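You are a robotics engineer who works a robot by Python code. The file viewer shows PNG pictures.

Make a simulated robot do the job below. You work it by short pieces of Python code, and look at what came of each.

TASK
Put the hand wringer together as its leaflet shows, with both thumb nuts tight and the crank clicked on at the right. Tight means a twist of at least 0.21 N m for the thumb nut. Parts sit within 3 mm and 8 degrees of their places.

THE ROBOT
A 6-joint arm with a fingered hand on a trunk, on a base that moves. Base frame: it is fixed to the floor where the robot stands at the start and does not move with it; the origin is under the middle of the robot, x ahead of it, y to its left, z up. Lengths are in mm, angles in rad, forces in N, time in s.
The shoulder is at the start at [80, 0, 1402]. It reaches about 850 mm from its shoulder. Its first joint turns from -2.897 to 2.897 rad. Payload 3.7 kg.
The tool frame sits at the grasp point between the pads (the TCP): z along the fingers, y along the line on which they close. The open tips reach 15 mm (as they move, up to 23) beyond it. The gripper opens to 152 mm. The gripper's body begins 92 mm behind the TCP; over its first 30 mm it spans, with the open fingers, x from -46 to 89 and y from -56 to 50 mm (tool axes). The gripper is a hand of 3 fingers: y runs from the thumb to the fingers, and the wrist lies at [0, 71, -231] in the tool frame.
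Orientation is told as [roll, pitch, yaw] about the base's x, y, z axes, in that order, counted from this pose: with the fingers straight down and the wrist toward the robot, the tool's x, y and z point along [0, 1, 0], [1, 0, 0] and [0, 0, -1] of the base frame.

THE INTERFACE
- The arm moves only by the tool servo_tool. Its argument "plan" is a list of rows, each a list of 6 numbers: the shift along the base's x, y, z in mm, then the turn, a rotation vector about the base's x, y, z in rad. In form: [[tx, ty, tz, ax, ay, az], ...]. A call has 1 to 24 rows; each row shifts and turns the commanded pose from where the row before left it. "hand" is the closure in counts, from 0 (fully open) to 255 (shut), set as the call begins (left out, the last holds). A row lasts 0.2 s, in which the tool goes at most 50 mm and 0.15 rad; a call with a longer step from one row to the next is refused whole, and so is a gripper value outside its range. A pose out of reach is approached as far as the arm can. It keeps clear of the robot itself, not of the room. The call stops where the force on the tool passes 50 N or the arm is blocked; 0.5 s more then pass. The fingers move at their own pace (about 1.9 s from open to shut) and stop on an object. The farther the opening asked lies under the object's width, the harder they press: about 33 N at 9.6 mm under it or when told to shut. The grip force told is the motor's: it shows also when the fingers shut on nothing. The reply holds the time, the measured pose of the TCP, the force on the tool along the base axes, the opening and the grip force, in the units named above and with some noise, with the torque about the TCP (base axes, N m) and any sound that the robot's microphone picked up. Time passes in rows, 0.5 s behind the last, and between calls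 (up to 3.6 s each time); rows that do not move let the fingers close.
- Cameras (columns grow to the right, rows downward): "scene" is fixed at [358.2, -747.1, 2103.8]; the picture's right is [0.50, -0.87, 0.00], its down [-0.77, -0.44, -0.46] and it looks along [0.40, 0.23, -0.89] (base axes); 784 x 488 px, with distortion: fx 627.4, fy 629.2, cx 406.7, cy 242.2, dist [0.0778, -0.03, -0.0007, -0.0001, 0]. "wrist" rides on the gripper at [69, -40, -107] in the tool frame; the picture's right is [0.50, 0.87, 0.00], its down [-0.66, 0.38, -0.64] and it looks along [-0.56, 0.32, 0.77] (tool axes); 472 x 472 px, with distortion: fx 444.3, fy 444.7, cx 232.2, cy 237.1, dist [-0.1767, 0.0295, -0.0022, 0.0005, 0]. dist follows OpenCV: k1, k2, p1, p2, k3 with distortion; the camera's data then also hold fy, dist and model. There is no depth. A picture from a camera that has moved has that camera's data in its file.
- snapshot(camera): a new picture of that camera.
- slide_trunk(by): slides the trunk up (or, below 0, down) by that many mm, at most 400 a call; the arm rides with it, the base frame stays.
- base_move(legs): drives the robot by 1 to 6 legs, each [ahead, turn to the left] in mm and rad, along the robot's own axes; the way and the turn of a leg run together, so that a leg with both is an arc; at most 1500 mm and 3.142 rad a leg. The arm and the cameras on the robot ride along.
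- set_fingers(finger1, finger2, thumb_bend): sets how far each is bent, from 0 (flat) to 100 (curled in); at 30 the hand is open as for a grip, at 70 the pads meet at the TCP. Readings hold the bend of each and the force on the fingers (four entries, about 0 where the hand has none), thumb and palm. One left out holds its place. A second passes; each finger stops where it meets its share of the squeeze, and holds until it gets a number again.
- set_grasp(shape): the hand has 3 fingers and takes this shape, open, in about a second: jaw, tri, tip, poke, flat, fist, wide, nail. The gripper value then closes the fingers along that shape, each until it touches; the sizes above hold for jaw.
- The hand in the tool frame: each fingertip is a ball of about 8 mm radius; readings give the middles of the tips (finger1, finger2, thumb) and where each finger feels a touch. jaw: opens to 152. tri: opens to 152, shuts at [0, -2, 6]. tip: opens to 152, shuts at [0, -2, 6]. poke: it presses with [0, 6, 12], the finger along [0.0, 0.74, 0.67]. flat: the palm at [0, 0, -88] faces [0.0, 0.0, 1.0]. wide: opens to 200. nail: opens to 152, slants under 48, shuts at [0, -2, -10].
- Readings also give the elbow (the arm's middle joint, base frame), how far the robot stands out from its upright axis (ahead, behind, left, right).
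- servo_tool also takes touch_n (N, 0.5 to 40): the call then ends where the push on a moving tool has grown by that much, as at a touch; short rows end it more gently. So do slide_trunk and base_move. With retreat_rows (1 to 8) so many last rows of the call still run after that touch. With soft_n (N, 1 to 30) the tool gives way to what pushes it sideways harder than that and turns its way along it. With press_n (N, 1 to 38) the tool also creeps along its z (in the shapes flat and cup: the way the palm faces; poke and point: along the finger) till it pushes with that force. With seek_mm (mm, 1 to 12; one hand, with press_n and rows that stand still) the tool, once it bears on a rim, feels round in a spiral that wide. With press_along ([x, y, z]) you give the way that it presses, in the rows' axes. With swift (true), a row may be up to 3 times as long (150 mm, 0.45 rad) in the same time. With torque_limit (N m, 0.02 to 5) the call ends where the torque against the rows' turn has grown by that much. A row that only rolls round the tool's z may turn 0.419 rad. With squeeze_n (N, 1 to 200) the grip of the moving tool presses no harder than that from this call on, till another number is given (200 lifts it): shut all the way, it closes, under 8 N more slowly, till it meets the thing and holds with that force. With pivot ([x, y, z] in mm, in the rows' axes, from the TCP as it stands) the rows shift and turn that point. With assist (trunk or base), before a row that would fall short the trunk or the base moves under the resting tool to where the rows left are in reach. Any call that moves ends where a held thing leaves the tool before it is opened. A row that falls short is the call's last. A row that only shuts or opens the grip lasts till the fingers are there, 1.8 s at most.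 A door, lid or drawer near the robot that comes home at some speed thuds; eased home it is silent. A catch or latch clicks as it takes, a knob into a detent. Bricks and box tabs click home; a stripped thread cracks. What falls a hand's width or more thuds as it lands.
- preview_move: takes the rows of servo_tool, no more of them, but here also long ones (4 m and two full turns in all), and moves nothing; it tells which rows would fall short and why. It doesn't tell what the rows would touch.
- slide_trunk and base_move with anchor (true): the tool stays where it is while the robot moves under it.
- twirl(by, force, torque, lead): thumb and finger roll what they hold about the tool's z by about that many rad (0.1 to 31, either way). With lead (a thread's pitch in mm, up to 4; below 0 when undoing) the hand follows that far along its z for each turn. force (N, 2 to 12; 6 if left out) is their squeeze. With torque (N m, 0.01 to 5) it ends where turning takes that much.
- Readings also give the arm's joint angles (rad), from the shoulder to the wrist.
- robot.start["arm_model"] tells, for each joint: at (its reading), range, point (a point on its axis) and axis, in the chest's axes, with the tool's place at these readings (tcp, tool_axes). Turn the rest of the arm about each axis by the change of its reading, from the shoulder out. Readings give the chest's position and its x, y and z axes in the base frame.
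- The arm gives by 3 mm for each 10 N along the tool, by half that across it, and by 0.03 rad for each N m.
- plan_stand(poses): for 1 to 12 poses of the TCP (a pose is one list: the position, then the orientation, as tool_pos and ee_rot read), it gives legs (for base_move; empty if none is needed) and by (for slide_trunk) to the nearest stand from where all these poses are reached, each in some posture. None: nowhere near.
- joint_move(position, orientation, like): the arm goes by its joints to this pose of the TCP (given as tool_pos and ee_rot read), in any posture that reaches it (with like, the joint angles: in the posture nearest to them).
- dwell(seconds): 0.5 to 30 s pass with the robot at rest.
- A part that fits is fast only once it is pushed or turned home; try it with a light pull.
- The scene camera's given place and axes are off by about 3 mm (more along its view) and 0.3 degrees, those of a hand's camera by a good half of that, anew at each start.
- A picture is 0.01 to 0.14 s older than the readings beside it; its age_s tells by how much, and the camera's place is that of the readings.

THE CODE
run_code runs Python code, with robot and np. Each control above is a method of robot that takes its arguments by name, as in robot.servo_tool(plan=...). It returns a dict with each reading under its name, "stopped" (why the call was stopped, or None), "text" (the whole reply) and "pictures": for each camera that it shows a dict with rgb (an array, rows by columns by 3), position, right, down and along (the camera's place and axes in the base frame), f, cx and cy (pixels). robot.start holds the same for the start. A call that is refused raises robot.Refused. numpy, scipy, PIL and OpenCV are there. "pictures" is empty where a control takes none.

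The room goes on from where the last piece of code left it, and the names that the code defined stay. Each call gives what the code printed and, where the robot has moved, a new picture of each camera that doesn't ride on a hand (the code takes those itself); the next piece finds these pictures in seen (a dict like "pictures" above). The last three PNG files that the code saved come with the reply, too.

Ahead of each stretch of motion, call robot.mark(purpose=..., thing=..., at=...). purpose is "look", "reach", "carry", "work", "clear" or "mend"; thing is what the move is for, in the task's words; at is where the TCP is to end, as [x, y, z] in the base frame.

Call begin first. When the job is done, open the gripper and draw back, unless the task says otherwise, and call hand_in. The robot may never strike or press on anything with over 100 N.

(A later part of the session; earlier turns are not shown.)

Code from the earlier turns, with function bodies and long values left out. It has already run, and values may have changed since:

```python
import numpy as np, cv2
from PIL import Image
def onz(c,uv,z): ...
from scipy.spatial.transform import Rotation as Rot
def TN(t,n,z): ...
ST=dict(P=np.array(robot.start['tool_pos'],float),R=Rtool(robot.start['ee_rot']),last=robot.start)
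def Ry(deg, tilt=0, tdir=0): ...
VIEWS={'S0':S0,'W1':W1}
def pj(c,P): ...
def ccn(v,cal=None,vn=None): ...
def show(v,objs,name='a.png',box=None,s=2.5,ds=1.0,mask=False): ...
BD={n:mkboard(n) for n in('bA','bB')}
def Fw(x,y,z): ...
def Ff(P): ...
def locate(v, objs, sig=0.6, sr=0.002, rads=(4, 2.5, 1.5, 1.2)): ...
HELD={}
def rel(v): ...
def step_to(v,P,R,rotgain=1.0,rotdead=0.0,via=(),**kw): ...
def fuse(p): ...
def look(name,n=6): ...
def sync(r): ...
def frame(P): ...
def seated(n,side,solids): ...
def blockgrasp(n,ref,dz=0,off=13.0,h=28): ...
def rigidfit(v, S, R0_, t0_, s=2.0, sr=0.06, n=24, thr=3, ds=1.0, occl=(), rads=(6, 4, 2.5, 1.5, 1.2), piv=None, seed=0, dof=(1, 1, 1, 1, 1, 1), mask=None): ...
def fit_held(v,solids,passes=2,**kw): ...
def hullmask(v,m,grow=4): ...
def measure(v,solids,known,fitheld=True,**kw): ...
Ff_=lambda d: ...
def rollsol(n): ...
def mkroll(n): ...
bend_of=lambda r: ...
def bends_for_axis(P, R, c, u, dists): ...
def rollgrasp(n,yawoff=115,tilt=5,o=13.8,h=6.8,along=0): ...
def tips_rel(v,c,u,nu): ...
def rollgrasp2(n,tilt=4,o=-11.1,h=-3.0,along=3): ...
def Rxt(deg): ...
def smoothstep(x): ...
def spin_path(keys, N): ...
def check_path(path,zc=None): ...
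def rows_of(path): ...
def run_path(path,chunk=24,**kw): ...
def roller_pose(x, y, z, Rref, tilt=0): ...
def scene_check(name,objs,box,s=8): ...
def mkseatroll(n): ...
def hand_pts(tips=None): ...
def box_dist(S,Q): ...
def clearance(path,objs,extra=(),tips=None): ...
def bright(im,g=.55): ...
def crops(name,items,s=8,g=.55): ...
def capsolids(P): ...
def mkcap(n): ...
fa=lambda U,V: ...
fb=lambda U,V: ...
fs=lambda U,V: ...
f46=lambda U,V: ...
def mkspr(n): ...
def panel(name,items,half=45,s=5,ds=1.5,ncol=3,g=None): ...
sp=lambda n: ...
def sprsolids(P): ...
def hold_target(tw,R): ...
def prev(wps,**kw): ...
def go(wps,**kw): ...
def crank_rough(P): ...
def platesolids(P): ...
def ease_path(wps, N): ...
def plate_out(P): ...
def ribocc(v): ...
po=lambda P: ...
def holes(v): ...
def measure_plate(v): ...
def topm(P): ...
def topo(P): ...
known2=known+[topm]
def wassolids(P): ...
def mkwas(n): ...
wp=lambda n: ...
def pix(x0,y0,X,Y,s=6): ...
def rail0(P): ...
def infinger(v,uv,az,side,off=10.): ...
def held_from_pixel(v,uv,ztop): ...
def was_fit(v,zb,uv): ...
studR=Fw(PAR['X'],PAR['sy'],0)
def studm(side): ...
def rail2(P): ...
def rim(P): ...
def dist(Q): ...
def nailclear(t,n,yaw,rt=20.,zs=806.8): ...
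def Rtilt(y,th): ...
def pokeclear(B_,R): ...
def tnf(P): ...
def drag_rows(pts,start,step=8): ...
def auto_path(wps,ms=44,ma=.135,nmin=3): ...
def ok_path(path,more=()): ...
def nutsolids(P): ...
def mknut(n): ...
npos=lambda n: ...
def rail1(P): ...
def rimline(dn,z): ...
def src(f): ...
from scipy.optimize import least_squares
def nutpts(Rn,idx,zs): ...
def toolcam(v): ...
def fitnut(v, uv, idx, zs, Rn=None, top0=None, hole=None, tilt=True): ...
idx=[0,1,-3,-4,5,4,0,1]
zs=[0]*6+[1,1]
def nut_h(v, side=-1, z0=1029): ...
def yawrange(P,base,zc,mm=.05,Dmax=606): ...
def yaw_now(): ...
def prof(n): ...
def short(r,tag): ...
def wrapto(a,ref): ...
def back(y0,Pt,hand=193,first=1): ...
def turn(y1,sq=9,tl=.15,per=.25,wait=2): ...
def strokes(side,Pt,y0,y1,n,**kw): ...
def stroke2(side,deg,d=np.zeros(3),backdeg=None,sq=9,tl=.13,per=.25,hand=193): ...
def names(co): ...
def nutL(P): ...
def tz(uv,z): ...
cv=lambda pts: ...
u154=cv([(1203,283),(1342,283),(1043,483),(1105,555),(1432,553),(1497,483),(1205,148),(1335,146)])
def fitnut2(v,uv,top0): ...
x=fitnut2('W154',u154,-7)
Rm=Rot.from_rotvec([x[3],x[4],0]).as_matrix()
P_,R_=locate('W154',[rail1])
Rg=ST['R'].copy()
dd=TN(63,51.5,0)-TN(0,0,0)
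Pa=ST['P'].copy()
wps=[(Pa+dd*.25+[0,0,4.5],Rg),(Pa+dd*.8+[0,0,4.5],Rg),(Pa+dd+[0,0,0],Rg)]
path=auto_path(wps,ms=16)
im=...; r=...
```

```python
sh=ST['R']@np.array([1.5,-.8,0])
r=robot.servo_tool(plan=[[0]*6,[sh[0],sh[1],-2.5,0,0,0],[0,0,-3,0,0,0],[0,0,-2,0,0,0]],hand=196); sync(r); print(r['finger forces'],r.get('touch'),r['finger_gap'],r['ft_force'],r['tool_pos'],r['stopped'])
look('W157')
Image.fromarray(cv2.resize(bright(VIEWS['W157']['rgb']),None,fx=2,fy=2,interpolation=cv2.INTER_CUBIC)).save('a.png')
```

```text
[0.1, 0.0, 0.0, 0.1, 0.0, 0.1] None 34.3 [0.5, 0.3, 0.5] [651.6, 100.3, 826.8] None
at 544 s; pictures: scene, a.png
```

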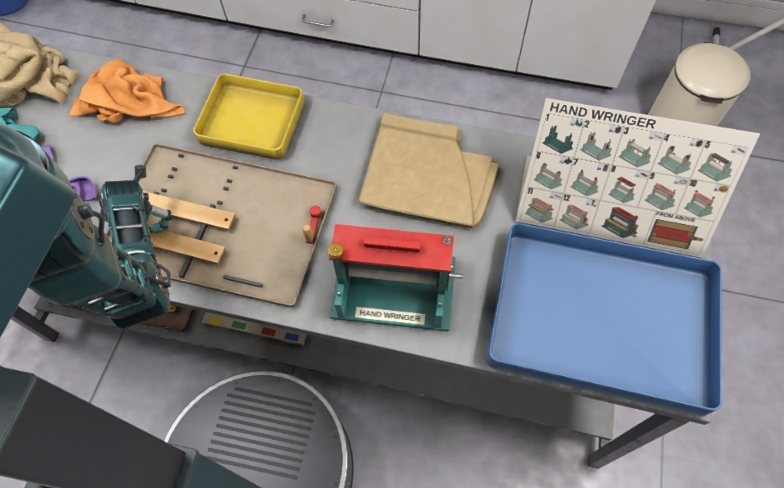

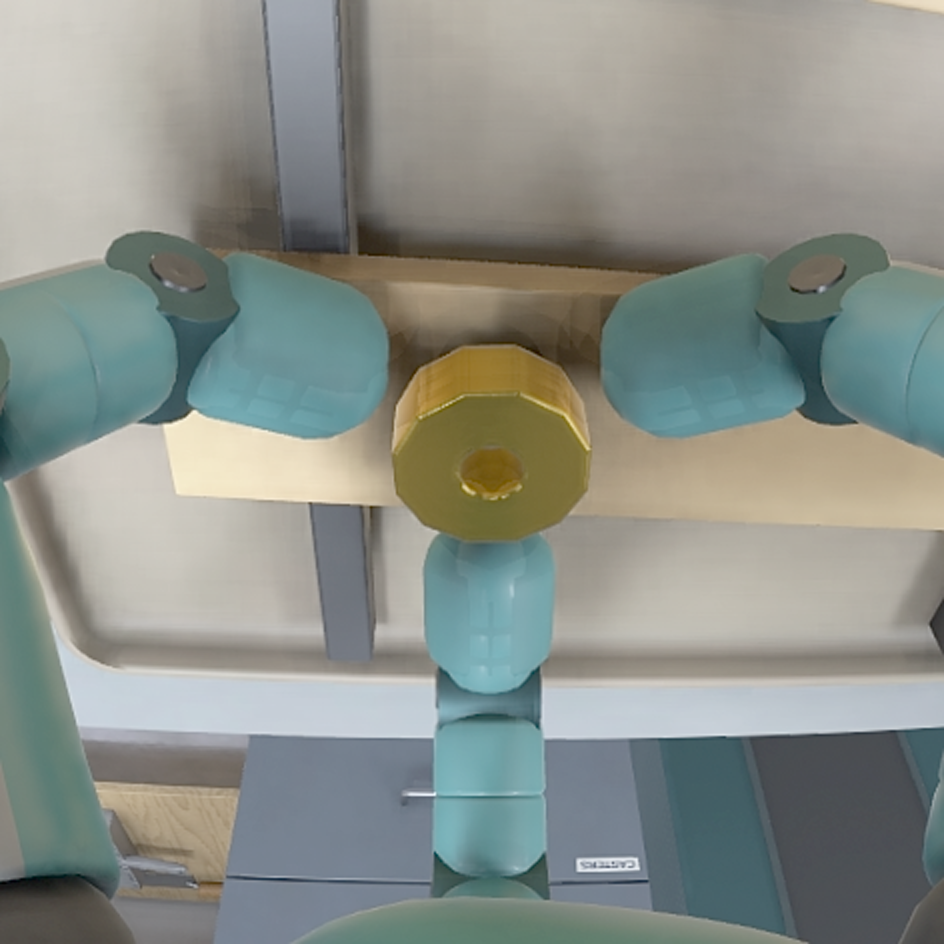

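```python
r=robot.servo_tool(plan=[[0]*6]*4,hand=255,squeeze_n=10); sync(r); print(r['finger forces'],r.get('touch'),r['fingertips'],r['finger_gap'],r['ft_force'],r['tool_pos'])
look('W158')
robot.mark(purpose='carry',thing='second thumb nut',at=(studR+[0,0,1016]).tolist())
Pa=ST['P'].copy(); Ra_=ST['R'].copy()
wps=[(Pa+[0,0,22],Ra_),(TN(140,654,885),Ry(-123)),(TN(380,666,1000),Ry(-152)),(TN(520,674,1052),Ry(-164)),(TN(690,683,1054),Ry(-155)),(studR+[0,0,1050],Ry(-145))]
path=auto_path(wps,ms=42,ma=.1); print(len(path))
okk=ok_path(path,[(studR+[0,0,1012],Ry(-142))]); print(okk)
clearance(path,known2+[nutL],extra=[(np.array([0,0,-7.]),14)])
if okk:
    r=run_path(path[:3]); look('W159')
    im=np.hstack([cv2.resize(bright(VIEWS[v]['rgb'])[130:290,160:330],None,fx=5,fy=5,interpolation=cv2.INTER_CUBIC) for v in ['W158','W159']])
    Image.fromarray(im).save('a.png')
```

```text
[4.9, 6.1, 0.1, 0.0, 5.2, 0.0] [[10.9, 6.3, -10.6], [-12.1, 6.5, -10.3], [0.6, -13.9, -9.3]] [[15.5, 9.2, -11.1], [-17.6, 9.8, -9.1], [0.0, -19.8, -10.0]] 23.7 [0.1, -1.3, 1.0] [651.7, 99.9, 826.7]
23
True
clear 346(4) 348(4) 331(4) 307(4) 286(4) 266(4) 244(7) 210(7) 176(7) 143(7) 113(7) 89(7) 69(6) 52(6) 42(17) 38(17) 31(17) 29(17) 28(17) 26(17) 26(17) 19(17) 19(17)
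  row 24 err [ 0.6  1.7 -0.1] F [0.0, -0.1, -0.1] fingers [6.7, 8.1, 0.1, 0.0, 7.9, 0.0] [[10.6, 6.3, -11.1], [-12.5, 7.2, -9.4], [-0.3, -13.2, -10.6]]
at 547 s; pictures: scene, a.png
```

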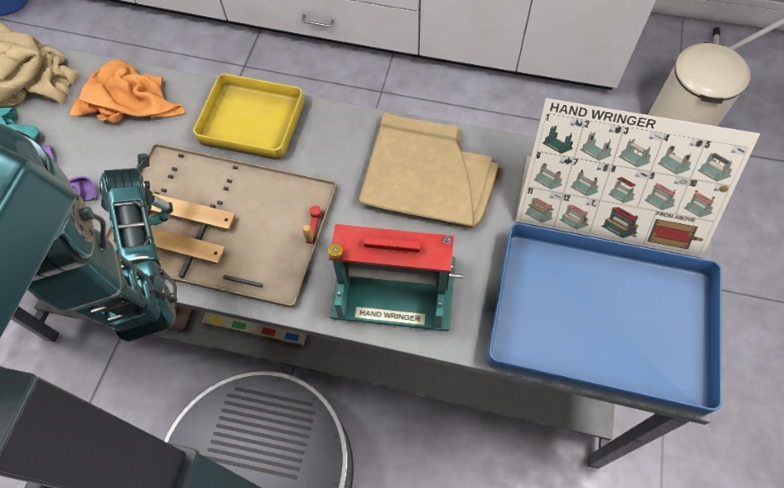

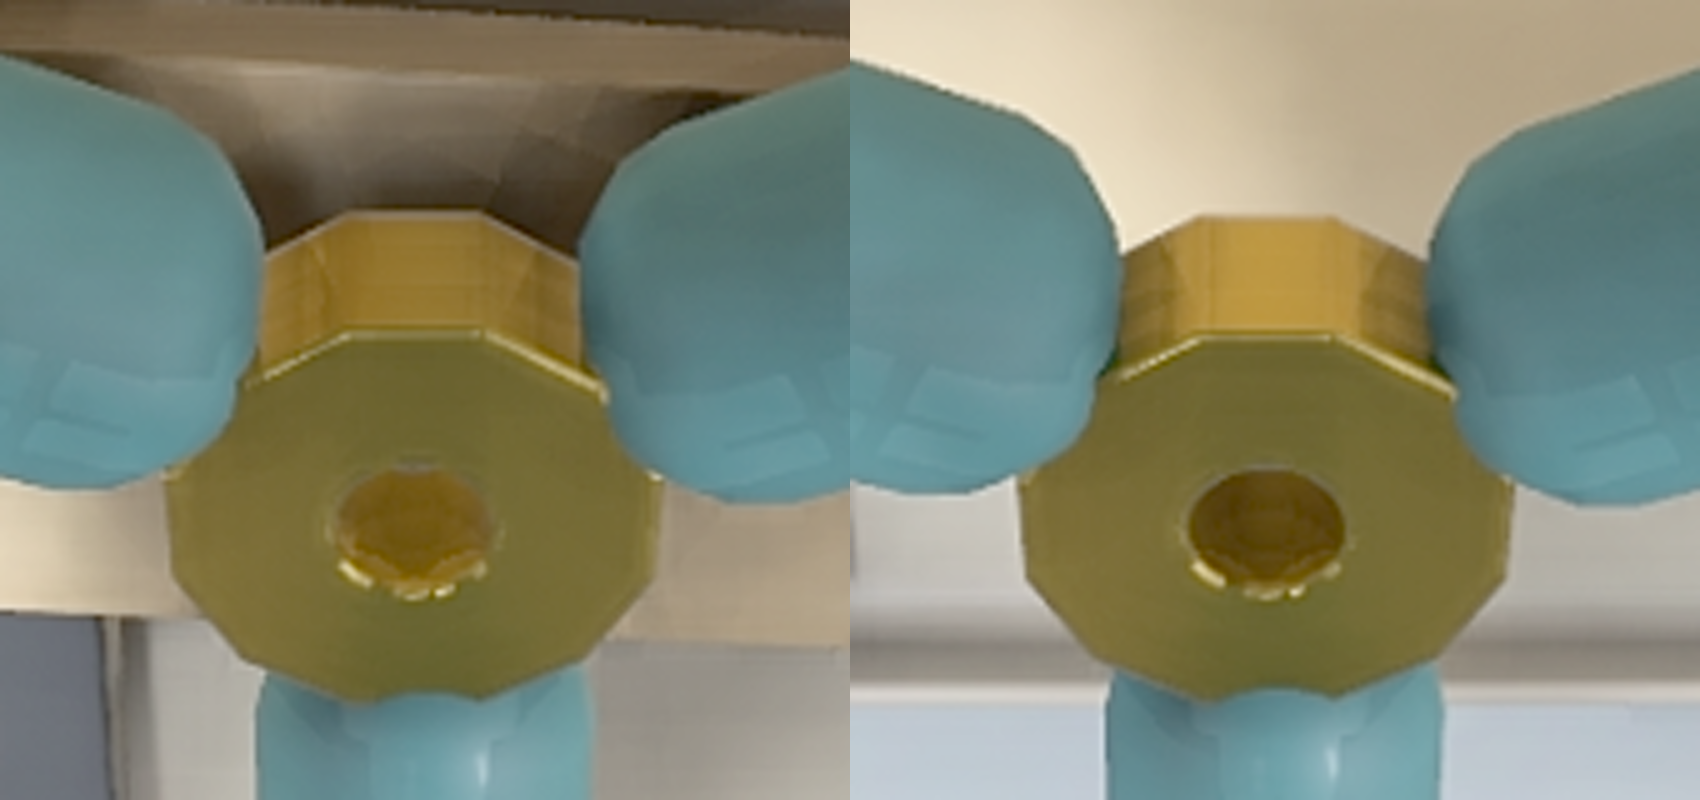

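```python
r=run_path(path[3:]); print(r['text'])
look('W160')
P_,R_=locate('W160',known2); print(Ff(P_),Ff(studR))
show('W160',[topm,studm(1)],'a.png',s=2)
Image.fromarray(cv2.resize(bright(VIEWS['W160']['rgb'])[90:290,160:330],None,fx=5,fy=5,interpolation=cv2.INTER_CUBIC)).save('b.png')
```

```text
row 24 err [ 0.2  2.9 -0.2] F [0.0, -0.9, -0.1] fingers [6.2, 5.9, 0.0, 0.1, 6.3, 0.1] [[10.9, 5.8, -10.4], [-11.2, 7.2, -9.7], [0.0, -13.9, -10.7]]
clock: 551.6
tool_pos: [888.9, -533.8, 1049.8]
ee_rot: [-0.007, 0.003, -2.231]
ft_force: [0.0, -0.9, -0.1]
ft_torque: [0.0, 0.0, 0.01]
finger_gap: 22.9
gripper_force: 7.7
shape: nail
bend: [71.0, 70.0, 55.0]
finger forces: [6.2, 5.9, 0.0, 0.1, 6.3, 0.1]
fingertips: [[15.5, 8.7, -9.4], [-17.6, 9.8, -9.1], [0.6, -19.9, -11.0]]
touch: [[10.9, 5.8, -10.4], [-11.2, 7.2, -9.7], [0.0, -13.9, -10.7]]
joint angles: [1.054, 0.848, 0.0, 0.878, 0.712, -1.749, 1.611]
elbow: [651.5, -411.8, 1273.0]
joints allow a turn about the tool's z of: [1.396, -0.349]
trunk travel left (down, up): [-834.0, 6.0]
robot x, y, heading: [368.6, -244.6, 0.305]
stands out: [508.0, 268.0, 304.0, 532.0]
chest position: [370.9, -245.9, 1472.7]
chest axes: [[0.953, 0.3029, -0.0002], [-0.3029, 0.953, 0.0004], [0.0003, -0.0004, 1.0]]
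locate W160 1078 0.27 [-1.1225  2.0112 -0.767  -0.0021 -0.0015  0.0011]
[ 100.93353362   27.35157488 1049.0225561 ] [105.11717866  26.1250886    0.        ]
at 552 s; pictures: scene, a.png, b.png
```

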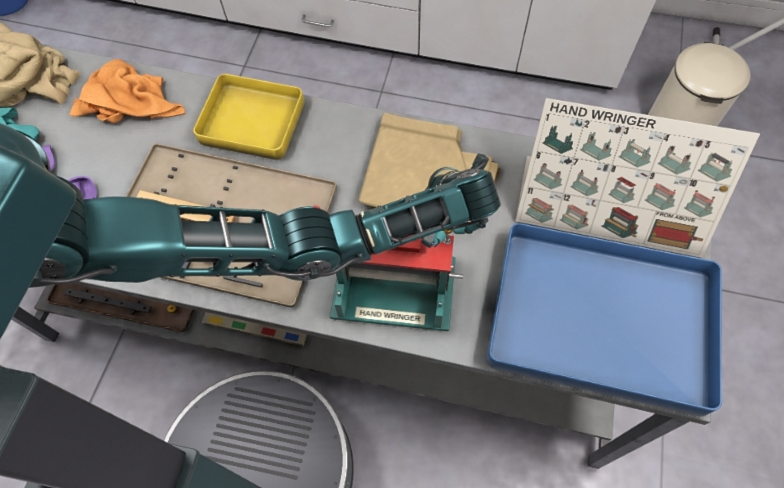

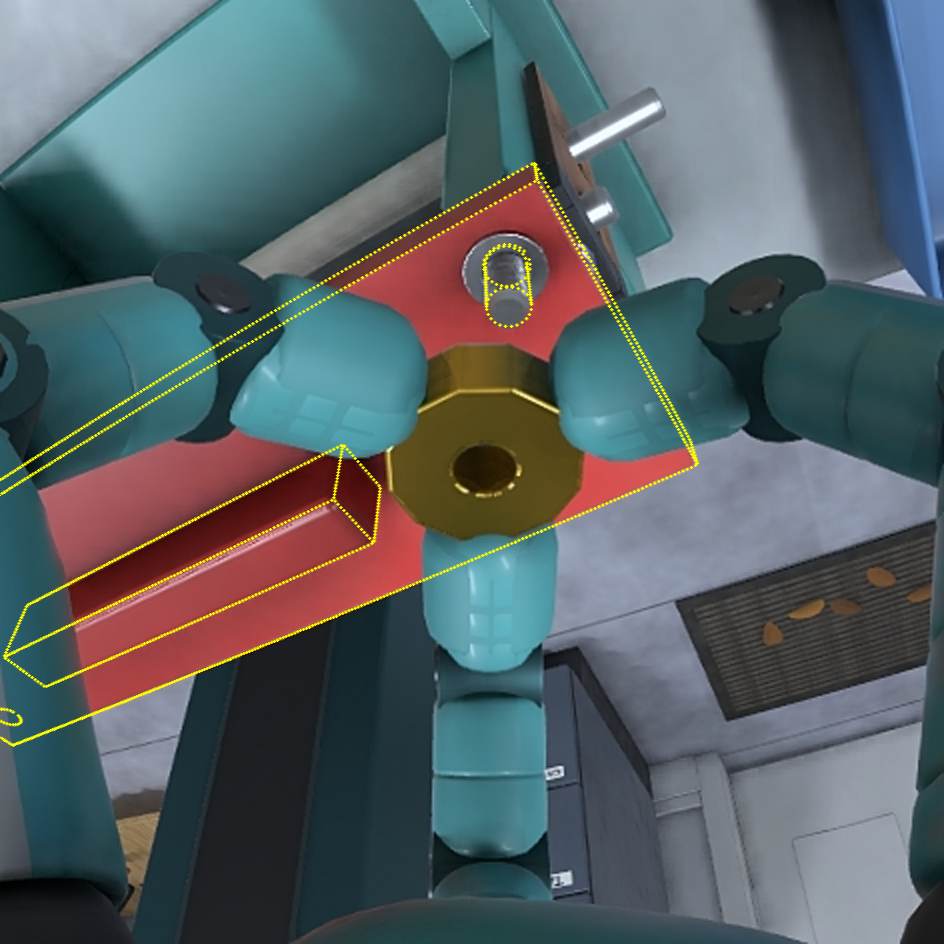

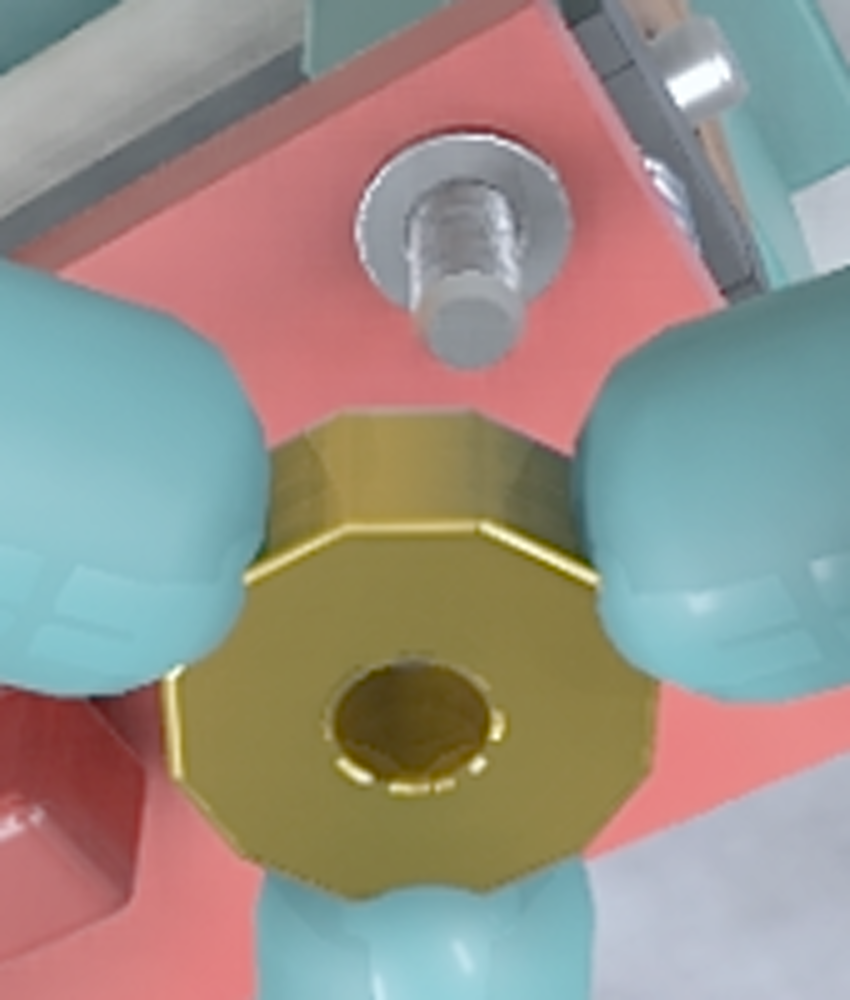

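```python
cv=lambda pts:[pix(160,90,X,Y,5) for X,Y in pts]
u160=cv([(345,525),(480,525),(174,778),(242,853),(590,851),(653,770),(342,411),(473,411)])
x=fitnut2('W160',u160,-14.5); Rm=Rot.from_rotvec([x[3],x[4],0]).as_matrix()
print(held_from_pixel('W160',pix(160,90,413,722,5),x[2]).round(2), (x[:3]+Rm@[0,0,15]).round(2))
S_=np.ravel(onz(ccn('W160'),pix(160,90,470,331,5),1024.3)); print(Ff(S_))
```

```text
[ -1.045   0.063 -15.823   0.006   0.014  -1.068] 7.1
[ -0.91  -0.06 -15.82] [-0.84 -0.03 -0.82]
[ 104.65038328   25.65577379 1024.3       ]
at 552 s; pictures: none, as the robot has not moved
```

```python
HELD['t']=np.array([-0.85,-0.05,-0.6])
SR=Fw(104.9,25.9,1024.3); Rg=Ry(-142)
Pg=hold_target(SR+[0,0,3.0],Rg)
r=step_to('W160',Pg,Rg,via=[(Pg+[0,0,8],Rg)],step=8)
look('W161')
P_,R_=locate('W161',known2); print(Ff(P_+R_@HELD['t']),Ff(SR),Rot.from_matrix(R_@Rg.T).as_rotvec())
show('W161',[topm,studm(1)],'a.png',s=2)
```

```text
stopped: None | clock=552.9 tool_pos=[889.1, -538.2, 1028.9] ee_rot=[-0.002, -0.001, -2.177] ft_force=[0.8, 0.2, -0.6] ft_torque=[0.02, 0.02, 0.0] finger_gap=23.0 gripper_force=7.1 bend=[71.0, 70.0, 56.0] finger forces=[6.0, 5.9, 0.0, 0.0, 5.9, 0.0] fingertips=[[15.5, 8.7, -9.4], [-17.6, 9.8, -9.1], [-0.3, -19.8, -9.9]] joint angles=[1.056, 0.89, 0.0, 0.712, 0.695, -1.686, 1.48]
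    touch : [[11.0, 6.4, -10.5], [-11.4, 6.5, -10.1], [-0.1, -14.2, -8.8]]
    joints allow a turn about the tool's z of : [1.396, -0.175]
    chest [370.6, -245.7, 1472.8] elbow [658.2, -419.0, 1286.3] base [368.6, -244.6, 0.305]
    meas-cmd [-1.  -0.5  2.2] [ 0.     0.002 -0.004]
locate W161 949 0.27 [-0.2624  2.2775 -0.923  -0.0036 -0.0036  0.0033]
[ 105.02058225   25.83976047 1027.94202002] [ 104.9   25.9 1024.3] [-0.00415907 -0.00240221 -0.00162444]
at 553 s; pictures: scene, a.png
```

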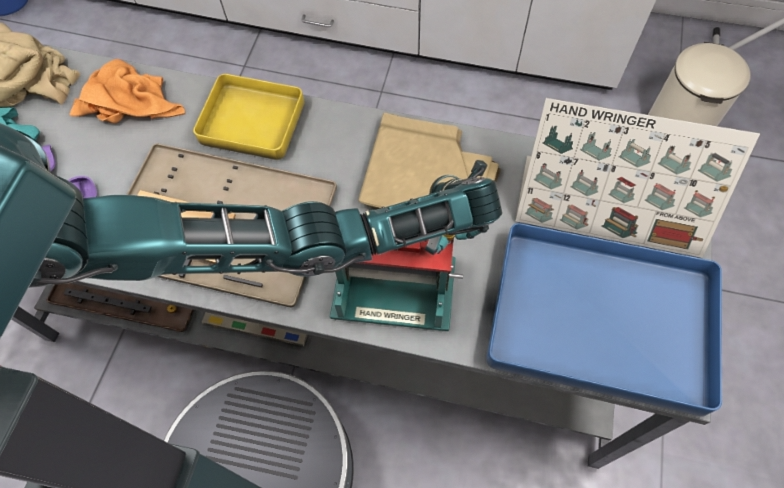

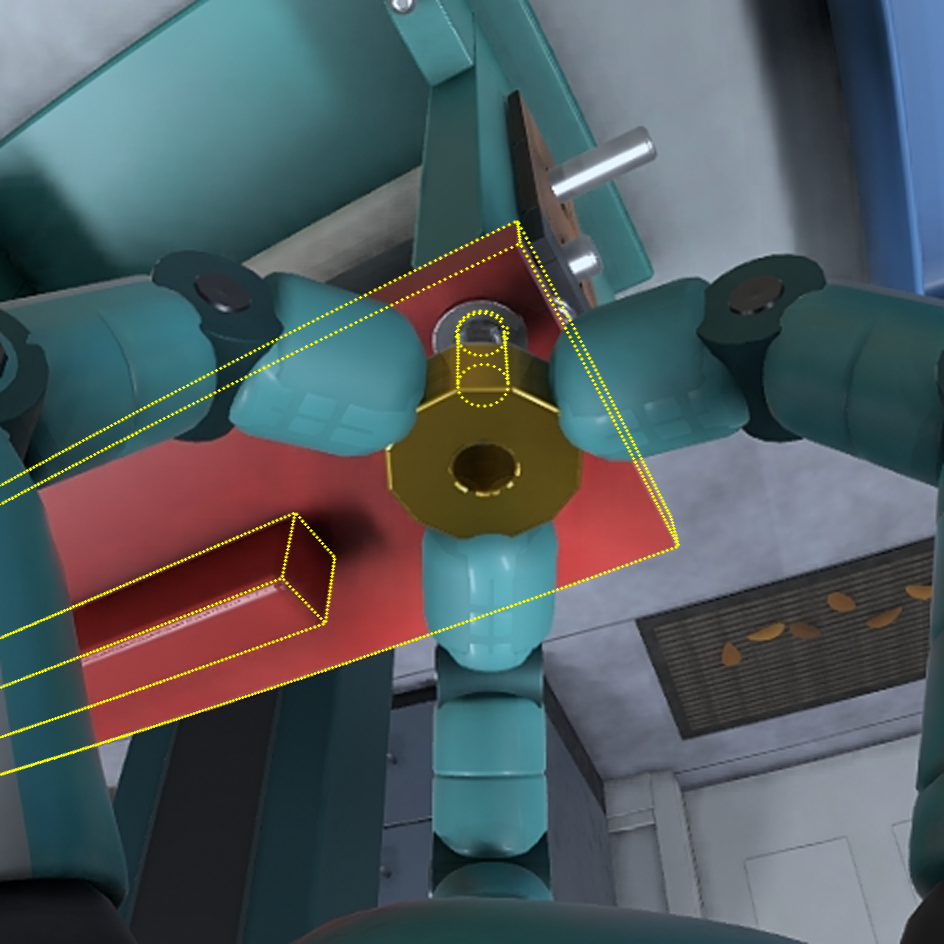

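```python
r=robot.servo_tool(plan=[[0,0,-2.,0,0,0]]*8,touch_n=3.5); sync(r); print(r['text'])
look('W162')
P_,R_=locate('W162',known2); print(Ff(P_+R_@HELD['t']),Ff(SR))
im=np.hstack([cv2.resize(bright(VIEWS[v]['rgb'])[140:290,170:320],None,fx=5,fy=5,interpolation=cv2.INTER_CUBIC) for v in ['W161','W162']])
Image.fromarray(im).save('a.png')
```

```text
clock: 555.2
tool_pos: [889.3, -540.5, 1014.6]
ee_rot: [0.0, -0.001, -2.177]
ft_force: [-0.5, 0.1, -0.3]
ft_torque: [-0.01, 0.02, -0.02]
finger_gap: 23.4
gripper_force: 8.8
shape: nail
bend: [71.0, 70.0, 55.0]
finger forces: [7.9, 6.7, 0.0, 0.1, 6.9, 0.0]
fingertips: [[15.2, 8.7, -9.8], [-17.6, 9.8, -9.1], [0.2, -20.7, -11.3]]
touch: [[10.2, 6.1, -10.5], [-12.7, 6.7, -9.8], [0.2, -14.8, -10.7]]
joint angles: [1.058, 0.904, 0.0, 0.628, 0.691, -1.632, 1.435]
elbow: [660.5, -422.1, 1288.5]
joints allow a turn about the tool's z of: [1.396, -0.175]
trunk travel left (down, up): [-834.0, 6.0]
robot x, y, heading: [368.6, -244.6, 0.305]
stands out: [509.0, 268.0, 304.0, 536.0]
chest position: [369.8, -247.1, 1473.4]
chest axes: [[0.953, 0.3029, 0.0002], [-0.3029, 0.953, -0.0001], [-0.0002, 0.0, 1.0]]
stopped in row 8: the force on the tool changed by as much as was asked; the commanded pose now lies on the row's line, as far along as the tool got
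locate W162 893 0.34 [ 0.0013  2.1113 -0.9464 -0.001  -0.0006  0.0016]
[ 105.69093023   25.63687183 1014.36346123] [ 104.9   25.9 1024.3]
at 555 s; pictures: scene, a.png
```

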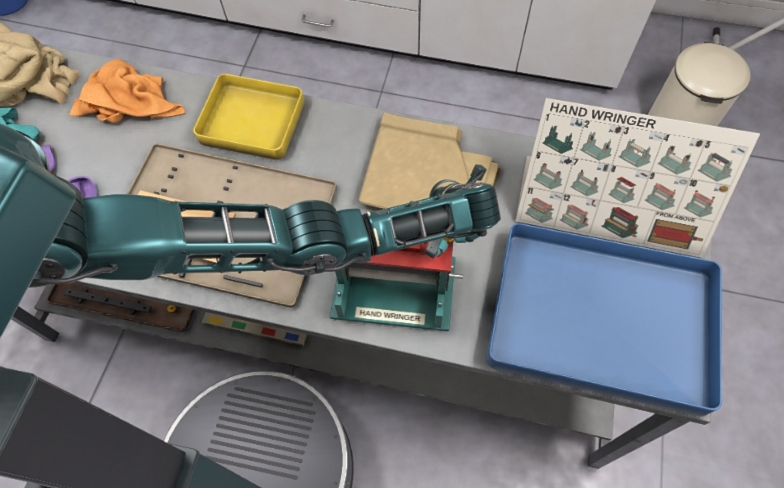

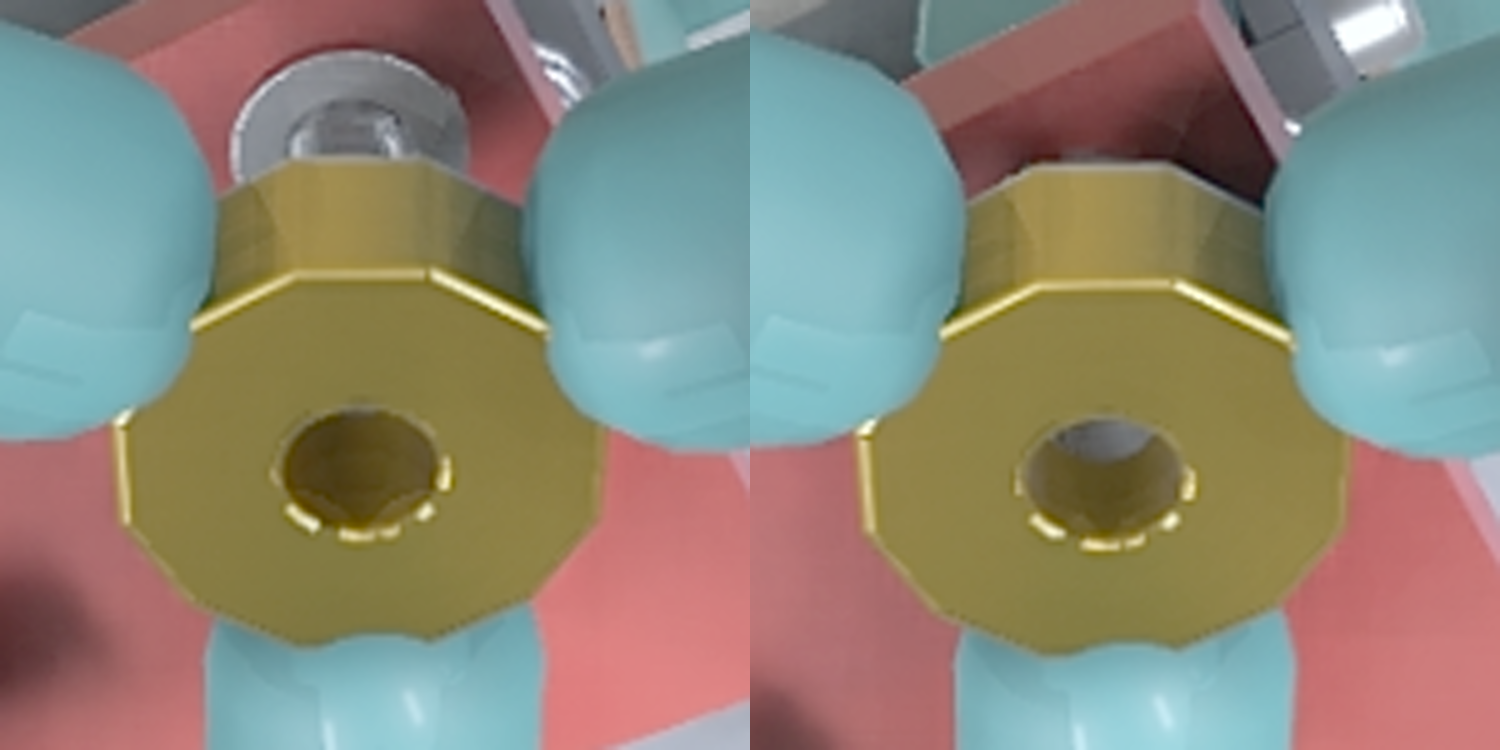

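```python
robot.mark(purpose='work',thing='second thumb nut',at=(studR+[0,0,1009]).tolist())
def turn3(deg,wait=2,sq=9,tl=.12,dz=-.27,d=np.zeros(3)):
    da=-np.radians(deg); n=max(2,int(np.ceil(abs(da)/.24)))
    r=robot.servo_tool(plan=[[0]*6]*wait+[[d[0]*k,d[1]*k,dz*k,0,0,da*k] for k in prof(n)],hand=255,squeeze_n=sq,torque_limit=tl); sync(r); short(r,'turn'); return r
def back3(deg,d=np.zeros(3)):
    da=np.radians(deg); n=max(2,int(np.ceil(abs(da)/.3)))
    r=robot.servo_tool(plan=[[*d,0,0,0]]+[[0,0,0,0,0,da*k] for k in prof(n)],hand=193); sync(r); short(r,'back'); return r
try:
    print(robot.preview_move(plan=[[0,0,-1,0,0,-np.radians(78)],[0,0,-5,0,0,np.radians(79)]])['text'])
    r=turn3(78,wait=0,dz=-.8,d=Fw(-.5,.2,0)-Fw(0,0,0)); tot=78
    look('W163')
    for i in range(5):
        if r['stopped']: break
        r=back3(79)
        if r['stopped'] or any('out of reach' in k for k in r): print(r['text']); break
        r=turn3(79); tot+=79
except robot.Refused as e: print('refused',e)
look('W164')
P_,R_=locate('W164',known2); print(Ff(P_),Ff(SR))
im=np.hstack([cv2.resize(bright(VIEWS[v]['rgb'])[140:290,170:320],None,fx=5,fy=5,interpolation=cv2.INTER_CUBIC) for v in ['W163','W164']])
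Image.fromarray(im).save('a.png')
```

```text
every row is in reach
fingertips at the last pose, as now bent (base frame): [[897.0, -555.0, 1018.0], [870.0, -538.0, 1018.0], [901.0, -523.0, 1019.0]]
turn t557 P [ 105.6   24.5 1014.2] yaw143 F [-3.8, 1.9, 1.2] T [-0.06, -0.03, 0.02] gap 23.1 ff [8.0, 7.7, 6.0]  
back t560 P [ 105.8   24.4 1012.6] yaw-143 F [-0.5, -0.5, 0.3] T [0.02, 0.0, 0.0] gap 35.7 ff [0.0, 0.0, 0.1]  
turn t563 P [ 105.    24.9 1013.2] yaw143 F [-4.4, 1.1, -0.8] T [0.0, 0.0, 0.02] gap 23.1 ff [7.4, 8.7, 5.6]  
back t566 P [ 106.4   25.4 1012.8] yaw-143 F [-0.1, -0.3, -0.9] T [-0.01, 0.0, 0.03] gap 35.2 ff [0.1, 0.0, 0.1]  
turn t569 P [ 104.7   24.2 1011.1] yaw143 F [-4.6, 1.4, 0.5] T [-0.01, -0.06, 0.04] gap 23.4 ff [7.3, 8.3, 5.3]  
back t572 P [ 105.9   26.1 1011.9] yaw-143 F [0.0, 0.0, -0.1] T [-0.02, -0.03, 0.01] gap 35.0 ff [0.1, 0.0, 0.0]  
turn t574 P [ 105.5   24.  1010.7] yaw143 F [-5.0, 0.1, -0.8] T [0.03, -0.04, 0.04] gap 24.2 ff [7.6, 8.6, 5.4]  
back t577 P [ 105.6   25.8 1011.9] yaw-143 F [0.0, 0.0, -0.6] T [0.01, -0.02, 0.0] gap 36.4 ff [0.0, 0.1, 0.0]  
turn t580 P [ 105.    23.8 1009.7] yaw143 F [-3.5, 0.3, 0.6] T [0.01, -0.05, 0.05] gap 24.1 ff [7.0, 7.2, 5.4]  
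back t582 P [ 106.9   25.8 1011.1] yaw-143 F [0.8, -0.1, 0.5] T [-0.04, 0.02, 0.02] gap 36.1 ff [0.0, 0.1, 0.0]  
turn t584 P [ 105.5   24.4 1011.9] yaw143 F [-2.5, 2.3, -0.6] T [0.01, -0.02, 0.05] gap 23.6 ff [6.5, 8.5, 5.1]  
locate W164 1244 0.39 [ 0.087   0.7049 -0.5693  0.001  -0.001   0.0047]
[ 106.37318362   25.23348468 1010.59686196] [ 104.9   25.9 1024.3]
at 585 s; pictures: scene, a.png
```

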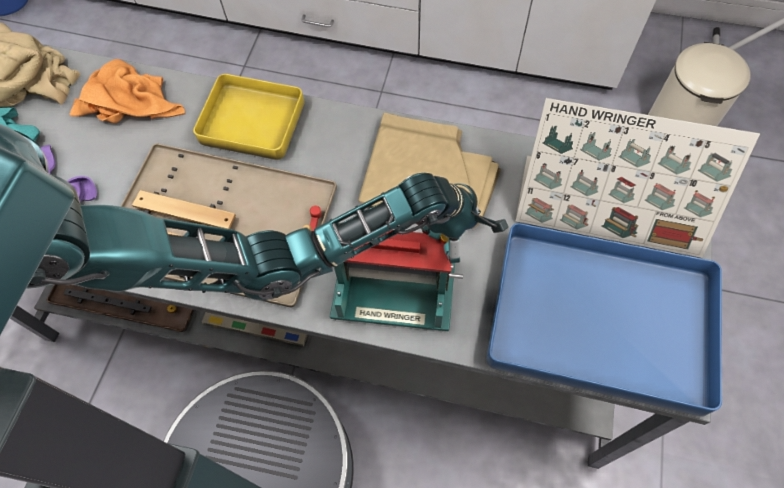

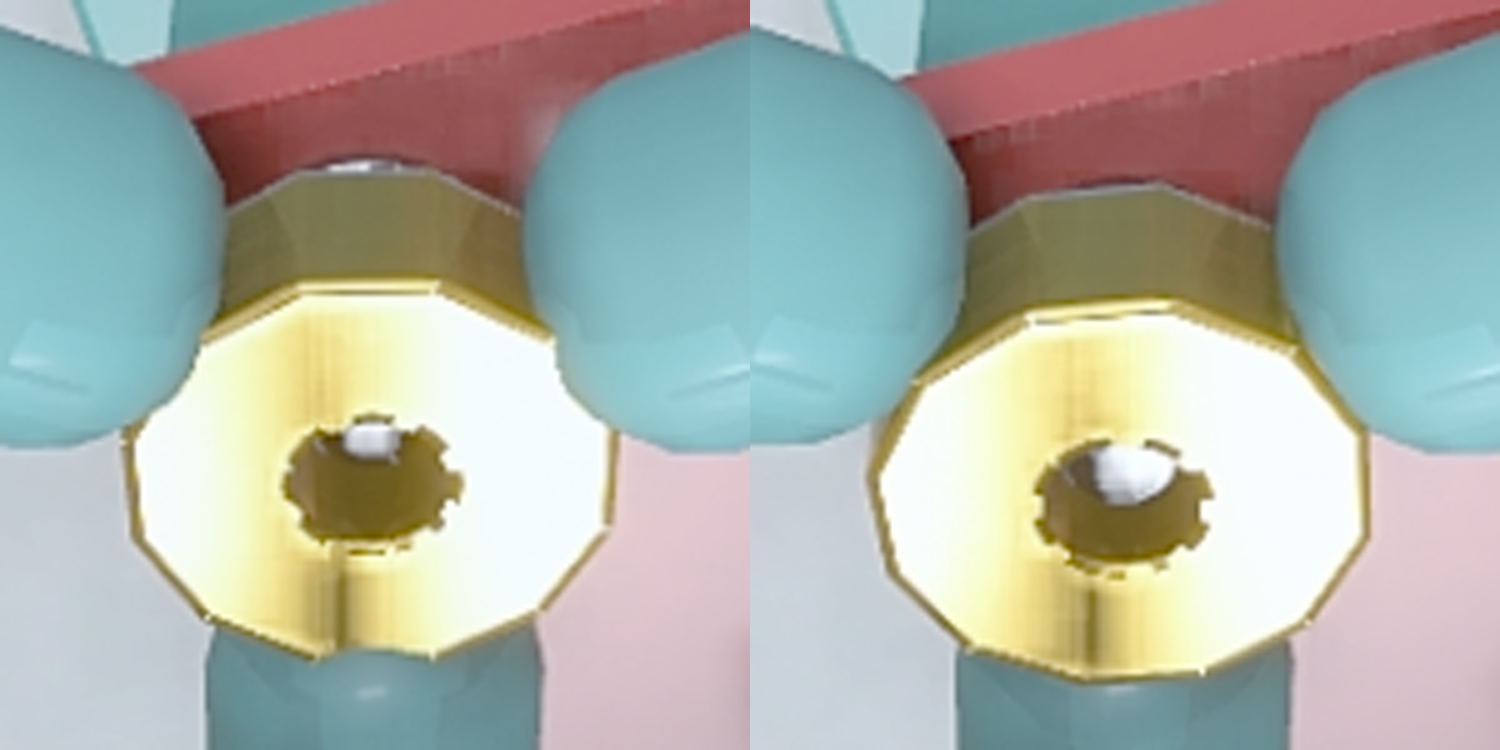

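```python
dd=np.array([-1.2,.45,0])
for i in range(18):
    r=back3(79,d=(-dd if i else dd*0))
    if r['stopped'] or any('out of reach' in k for k in r): print(r['text']); break
    r=turn3(79,dz=-.08,d=dd,tl=.13); tot+=79
    if r['stopped'] or r['ft_torque'][2]>.1: print(r['text']); break
print(tot)
look('W165')
P_,R_=locate('W165',known2); print(Ff(P_),Ff(SR))
im=np.hstack([cv2.resize(bright(VIEWS[v]['rgb'])[140:290,170:320],None,fx=5,fy=5,interpolation=cv2.INTER_CUBIC) for v in ['W164','W165']])
Image.fromarray(im).save('a.png')
```

```text
back t587 P [ 107.3   25.2 1010.7] yaw-143 F [0.4, 0.5, 0.0] T [0.01, 0.02, 0.02] gap 36.2 ff [0.0, 0.0, 0.1]  
turn t590 P [ 104.1   23.8 1010.6] yaw143 F [-4.7, -0.3, 0.2] T [0.0, -0.05, -0.04] gap 22.9 ff [7.3, 8.2, 5.5]  
back t591 P [ 107.1   26.  1010.5] yaw-143 F [0.0, 0.3, 0.0] T [0.01, 0.0, 0.03] gap 37.2 ff [0.0, 0.1, 0.0]  
turn t594 P [ 104.6   23.1 1010.6] yaw143 F [-2.7, -0.4, 0.2] T [-0.02, -0.01, 0.05] gap 23.3 ff [6.9, 7.8, 5.5]  
back t595 P [ 106.7   25.  1011.8] yaw-143 F [-0.4, 0.2, 1.3] T [-0.03, -0.02, 0.01] gap 37.3 ff [0.1, 0.0, 0.0]  
turn t598 P [ 105.5   24.  1011.1] yaw143 F [-3.7, -1.4, -0.4] T [0.02, -0.06, 0.03] gap 23.8 ff [7.2, 7.5, 6.0]  
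back t600 P [ 106.5   26.7 1012.7] yaw-143 F [-0.2, 0.4, 0.4] T [-0.01, 0.03, 0.03] gap 36.5 ff [0.1, 0.0, 0.0]  
turn t603 P [ 105.5   22.9 1010.9] yaw143 F [-5.4, -0.5, 0.1] T [0.01, -0.04, 0.02] gap 24.1 ff [6.8, 6.6, 4.3]  
back t604 P [ 105.8   28.  1011.7] yaw-143 F [-0.1, 0.5, -1.0] T [-0.02, 0.02, 0.0] gap 35.8 ff [0.0, 0.1, 0.0]  
turn t607 P [ 107.7   21.9 1010.9] yaw143 F [-4.7, -1.9, -1.3] T [0.01, -0.06, 0.06] gap 23.9 ff [8.2, 8.1, 4.9]  
back t608 P [ 108.    26.9 1010.8] yaw-143 F [-0.2, -0.3, -0.1] T [0.03, -0.01, 0.03] gap 35.9 ff [0.0, 0.1, 0.0]  
turn t611 P [ 106.7   24.  1011.2] yaw143 F [-4.5, -2.3, 0.0] T [0.06, -0.04, 0.03] gap 23.9 ff [8.9, 7.0, 5.0]  
back t613 P [ 105.5   27.3 1011.2] yaw-143 F [-0.6, -0.4, 0.0] T [-0.01, -0.01, 0.01] gap 36.2 ff [0.1, 0.0, 0.0]  
turn t615 P [ 107.2   24.5 1009.7] yaw143 F [-2.0, -3.5, 0.2] T [0.02, -0.05, 0.03] gap 23.8 ff [7.4, 5.6, 5.1]  
back t617 P [ 107.6   28.9 1009.6] yaw-143 F [0.0, 0.1, -0.3] T [-0.02, 0.01, -0.01] gap 36.7 ff [0.0, 0.0, 0.0]  
turn t619 P [ 108.4   22.9 1010.6] yaw143 F [-2.7, -3.5, -0.4] T [0.03, 0.0, 0.05] gap 22.6 ff [7.8, 6.9, 6.3]  
back t621 P [ 106.2   28.  1011.4] yaw-143 F [0.7, -0.6, -0.1] T [-0.02, -0.03, 0.0] gap 36.8 ff [0.0, 0.1, 0.0]  
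turn t624 P [ 107.2   24.5 1010.4] yaw143 F [-2.6, -3.5, 0.6] T [0.04, -0.04, 0.02] gap 23.7 ff [7.6, 5.3, 5.0]  
back t626 P [ 106.4   26.9 1010.4] yaw-143 F [0.6, -1.2, 0.2] T [-0.02, 0.01, -0.02] gap 36.0 ff [0.0, 0.1, 0.1]  
turn t628 P [ 107.3   22.  1009.7] yaw143 F [-6.4, -3.0, 0.6] T [0.0, -0.03, 0.06] gap 24.2 ff [8.3, 7.0, 4.6]  
back t630 P [ 106.2   29.3 1011.5] yaw-143 F [0.8, 0.0, 0.1] T [-0.02, -0.01, 0.01] gap 37.1 ff [0.1, 0.0, 0.1]  
turn t633 P [ 106.6   24.2 1009.3] yaw143 F [-3.1, -2.6, 0.2] T [0.03, -0.04, 0.04] gap 23.9 ff [7.6, 5.7, 4.2]  
back t634 P [ 108.    28.4 1009.3] yaw-143 F [-0.3, 0.6, 1.0] T [0.01, 0.0, -0.01] gap 37.3 ff [0.1, 0.1, 0.1]  
turn t637 P [ 107.7   23.9 1010.3] yaw143 F [-3.2, -4.7, -0.1] T [0.02, -0.07, 0.04] gap 23.6 ff [8.9, 6.3, 5.6]  
back t639 P [ 107.8   28.5 1011.6] yaw-143 F [0.3, -0.4, 1.6] T [-0.01, 0.02, -0.03] gap 37.1 ff [0.0, 0.0, 0.1]  
turn t642 P [ 107.5   24.4 1011.2] yaw143 F [-4.1, -4.5, 0.5] T [0.03, -0.03, 0.05] gap 22.4 ff [8.5, 5.6, 4.6]  
back t643 P [ 106.4   27.9 1012.1] yaw-143 F [0.1, -0.4, -0.3] T [0.0, -0.01, 0.0] gap 37.5 ff [0.0, 0.0, 0.0]  
turn t646 P [ 107.7   25.  1011.4] yaw143 F [-2.5, -7.4, -0.7] T [0.04, -0.05, 0.09] gap 23.4 ff [9.6, 4.5, 4.9]  
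back t648 P [ 106.6   29.  1011.8] yaw-143 F [-0.2, -0.3, 0.3] T [0.01, 0.0, 0.01] gap 37.5 ff [0.0, 0.0, 0.0]  
turn t650 P [ 108.    26.5 1010.9] yaw-174 F [-0.4, -2.0, -0.1] T [0.01, 0.02, 0.02] gap 24.4 ff [6.8, 6.3, 5.2] stopped in row 5: the torque grew by the amount asked; the commanded pose is now the measured one 
clock: 650.3
tool_pos: [891.2, -539.8, 1010.9]
ee_rot: [0.0, 0.001, -2.693]
ft_force: [-0.4, -2.0, -0.1]
ft_torque: [0.01, 0.02, 0.02]
finger_gap: 24.4
gripper_force: 8.7
shape: nail
bend: [71.0, 68.0, 56.0]
finger forces: [6.8, 6.3, 0.0, 0.1, 5.2, 0.0]
fingertips: [[14.5, 8.7, -10.6], [-19.9, 10.7, -10.9], [-0.2, -19.2, -10.3]]
touch: [[8.8, 7.2, -9.2], [-15.3, 8.1, -11.3], [0.3, -11.7, -10.9]]
joint angles: [1.047, 0.721, 0.0, 0.986, 0.648, -1.436, 1.955]
elbow: [632.3, -392.6, 1243.4]
joints allow a turn about the tool's z of: [0.873, -0.524]
trunk travel left (down, up): [-834.0, 6.0]
robot x, y, heading: [368.6, -244.6, 0.305]
stands out: [484.0, 268.0, 304.0, 527.0]
chest position: [370.3, -248.0, 1473.7]
chest axes: [[0.953, 0.3029, 0.0002], [-0.3029, 0.953, 0.0006], [0.0, -0.0006, 1.0]]
stopped in row 5: the torque grew by the amount asked; the commanded pose is now the measured one
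1658
locate W165 1221 0.35 [ 0.5128  2.2577 -1.0858 -0.0033  0.0024  0.0005]
[ 107.66980303   28.33678179 1009.56535346] [ 104.9   25.9 1024.3]
at 650 s; pictures: scene, a.png
```

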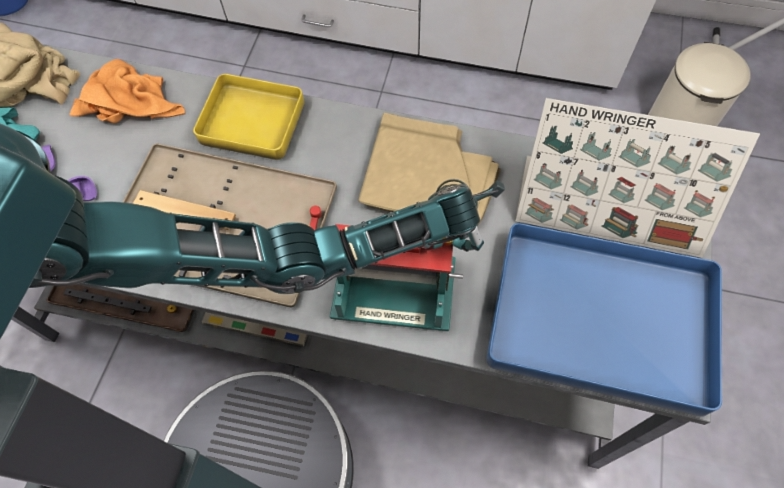

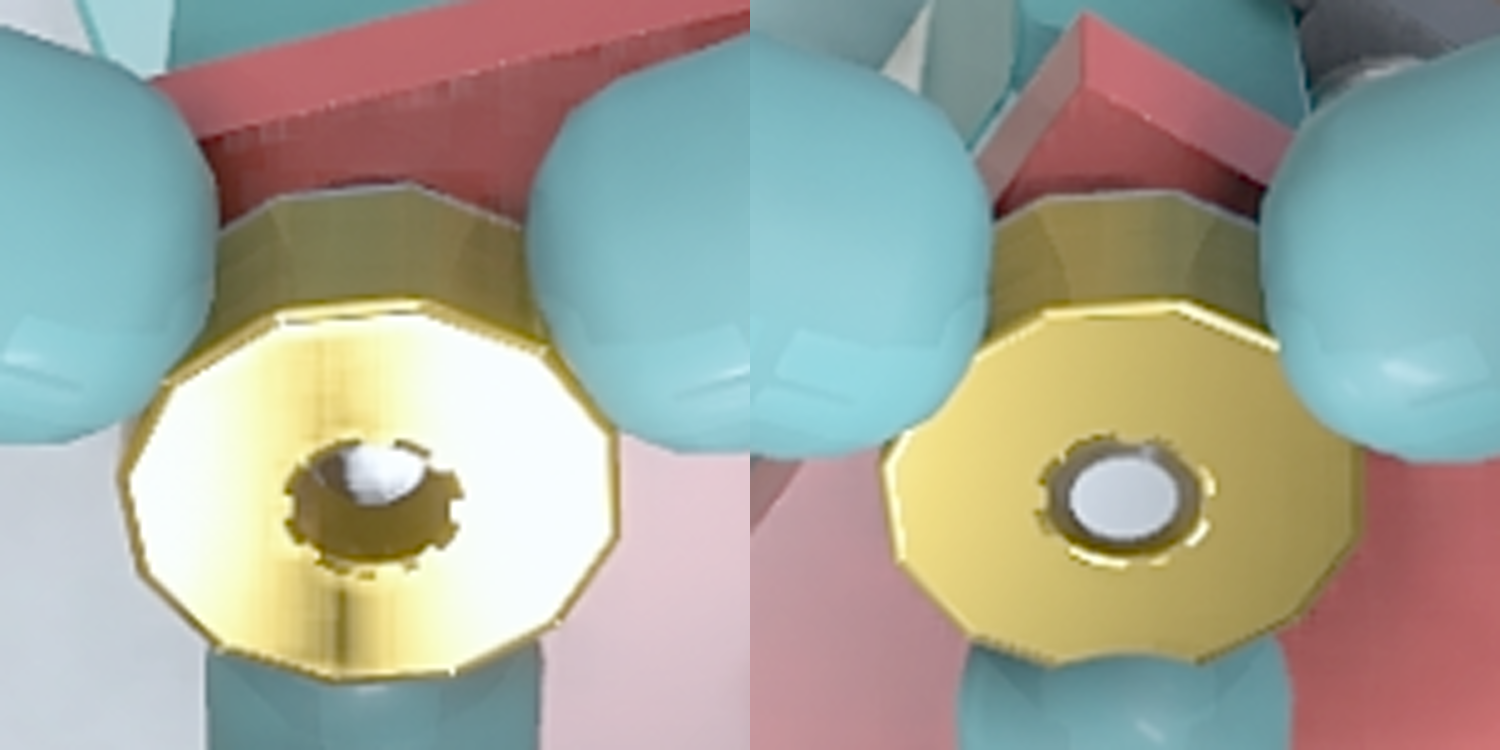

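```python
d=Fw(-2.4,-2.2,-0.6)-Fw(0,0,0)
r=back3(22,d=d)
r=robot.servo_tool(plan=[[0]*6]*4+[[0,0,0,0,0,-0.05]]*20,hand=255,squeeze_n=26,torque_limit=0.33); sync(r); short(r,'turn'); print(r['text'])
look('W166')
P_,R_=locate('W166',known2); print(Ff(P_),Ff(SR))
im=np.hstack([cv2.resize(bright(VIEWS[v]['rgb'])[140:290,170:320],None,fx=5,fy=5,interpolation=cv2.INTER_CUBIC) for v in ['W165','W166']])
Image.fromarray(im).save('a.png'); show('W166',known2,'b.png',s=2)
```

```text
back t651 P [ 103.9   24.  1010.2] yaw-151 F [0.3, -0.4, 0.4] T [0.0, -0.03, 0.0] gap 36.1 ff [0.0, 0.1, 0.0]  
turn t658 P [ 104.9   24.7 1009.4] yaw163 F [-2.2, 0.7, 0.1] T [-0.02, -0.02, 0.16] gap 22.7 ff [21.2, 23.5, 19.3] stopped in row 22: the torque grew by the amount asked; the commanded pose is now the measured one 
clock: 658.1
tool_pos: [888.4, -537.7, 1009.4]
ee_rot: [-0.005, 0.009, -3.098]
ft_force: [-2.2, 0.7, 0.1]
ft_torque: [-0.02, -0.02, 0.16]
finger_gap: 22.7
gripper_force: 26.1
shape: nail
bend: [71.0, 71.0, 56.0]
finger forces: [21.2, 23.5, 0.1, 0.1, 19.3, 0.0]
fingertips: [[16.5, 8.6, -10.9], [-15.9, 8.7, -11.0], [1.2, -18.8, -11.2]]
touch: [[10.6, 7.3, -11.2], [-12.0, 6.7, -10.8], [0.0, -13.5, -11.5]]
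joint angles: [1.019, 0.618, 0.0, 1.173, 0.485, -1.274, 2.368]
elbow: [615.7, -369.3, 1216.0]
joints allow a turn about the tool's z of: [0.524, -1.047]
trunk travel left (down, up): [-834.0, 6.0]
robot x, y, heading: [368.6, -244.6, 0.305]
stands out: [482.0, 268.0, 304.0, 540.0]
chest position: [369.3, -246.2, 1472.9]
chest axes: [[0.953, 0.3029, 0.0002], [-0.3029, 0.953, 0.0], [-0.0002, -0.0001, 1.0]]
stopped in row 22: the torque grew by the amount asked; the commanded pose is now the measured one
locate W166 1713 0.36 [ 1.0516  0.9453 -0.8274 -0.0029  0.0017  0.001 ]
[ 105.46472749   26.81529309 1008.25680096] [ 104.9   25.9 1024.3]
at 658 s; pictures: scene, a.png, b.png
```

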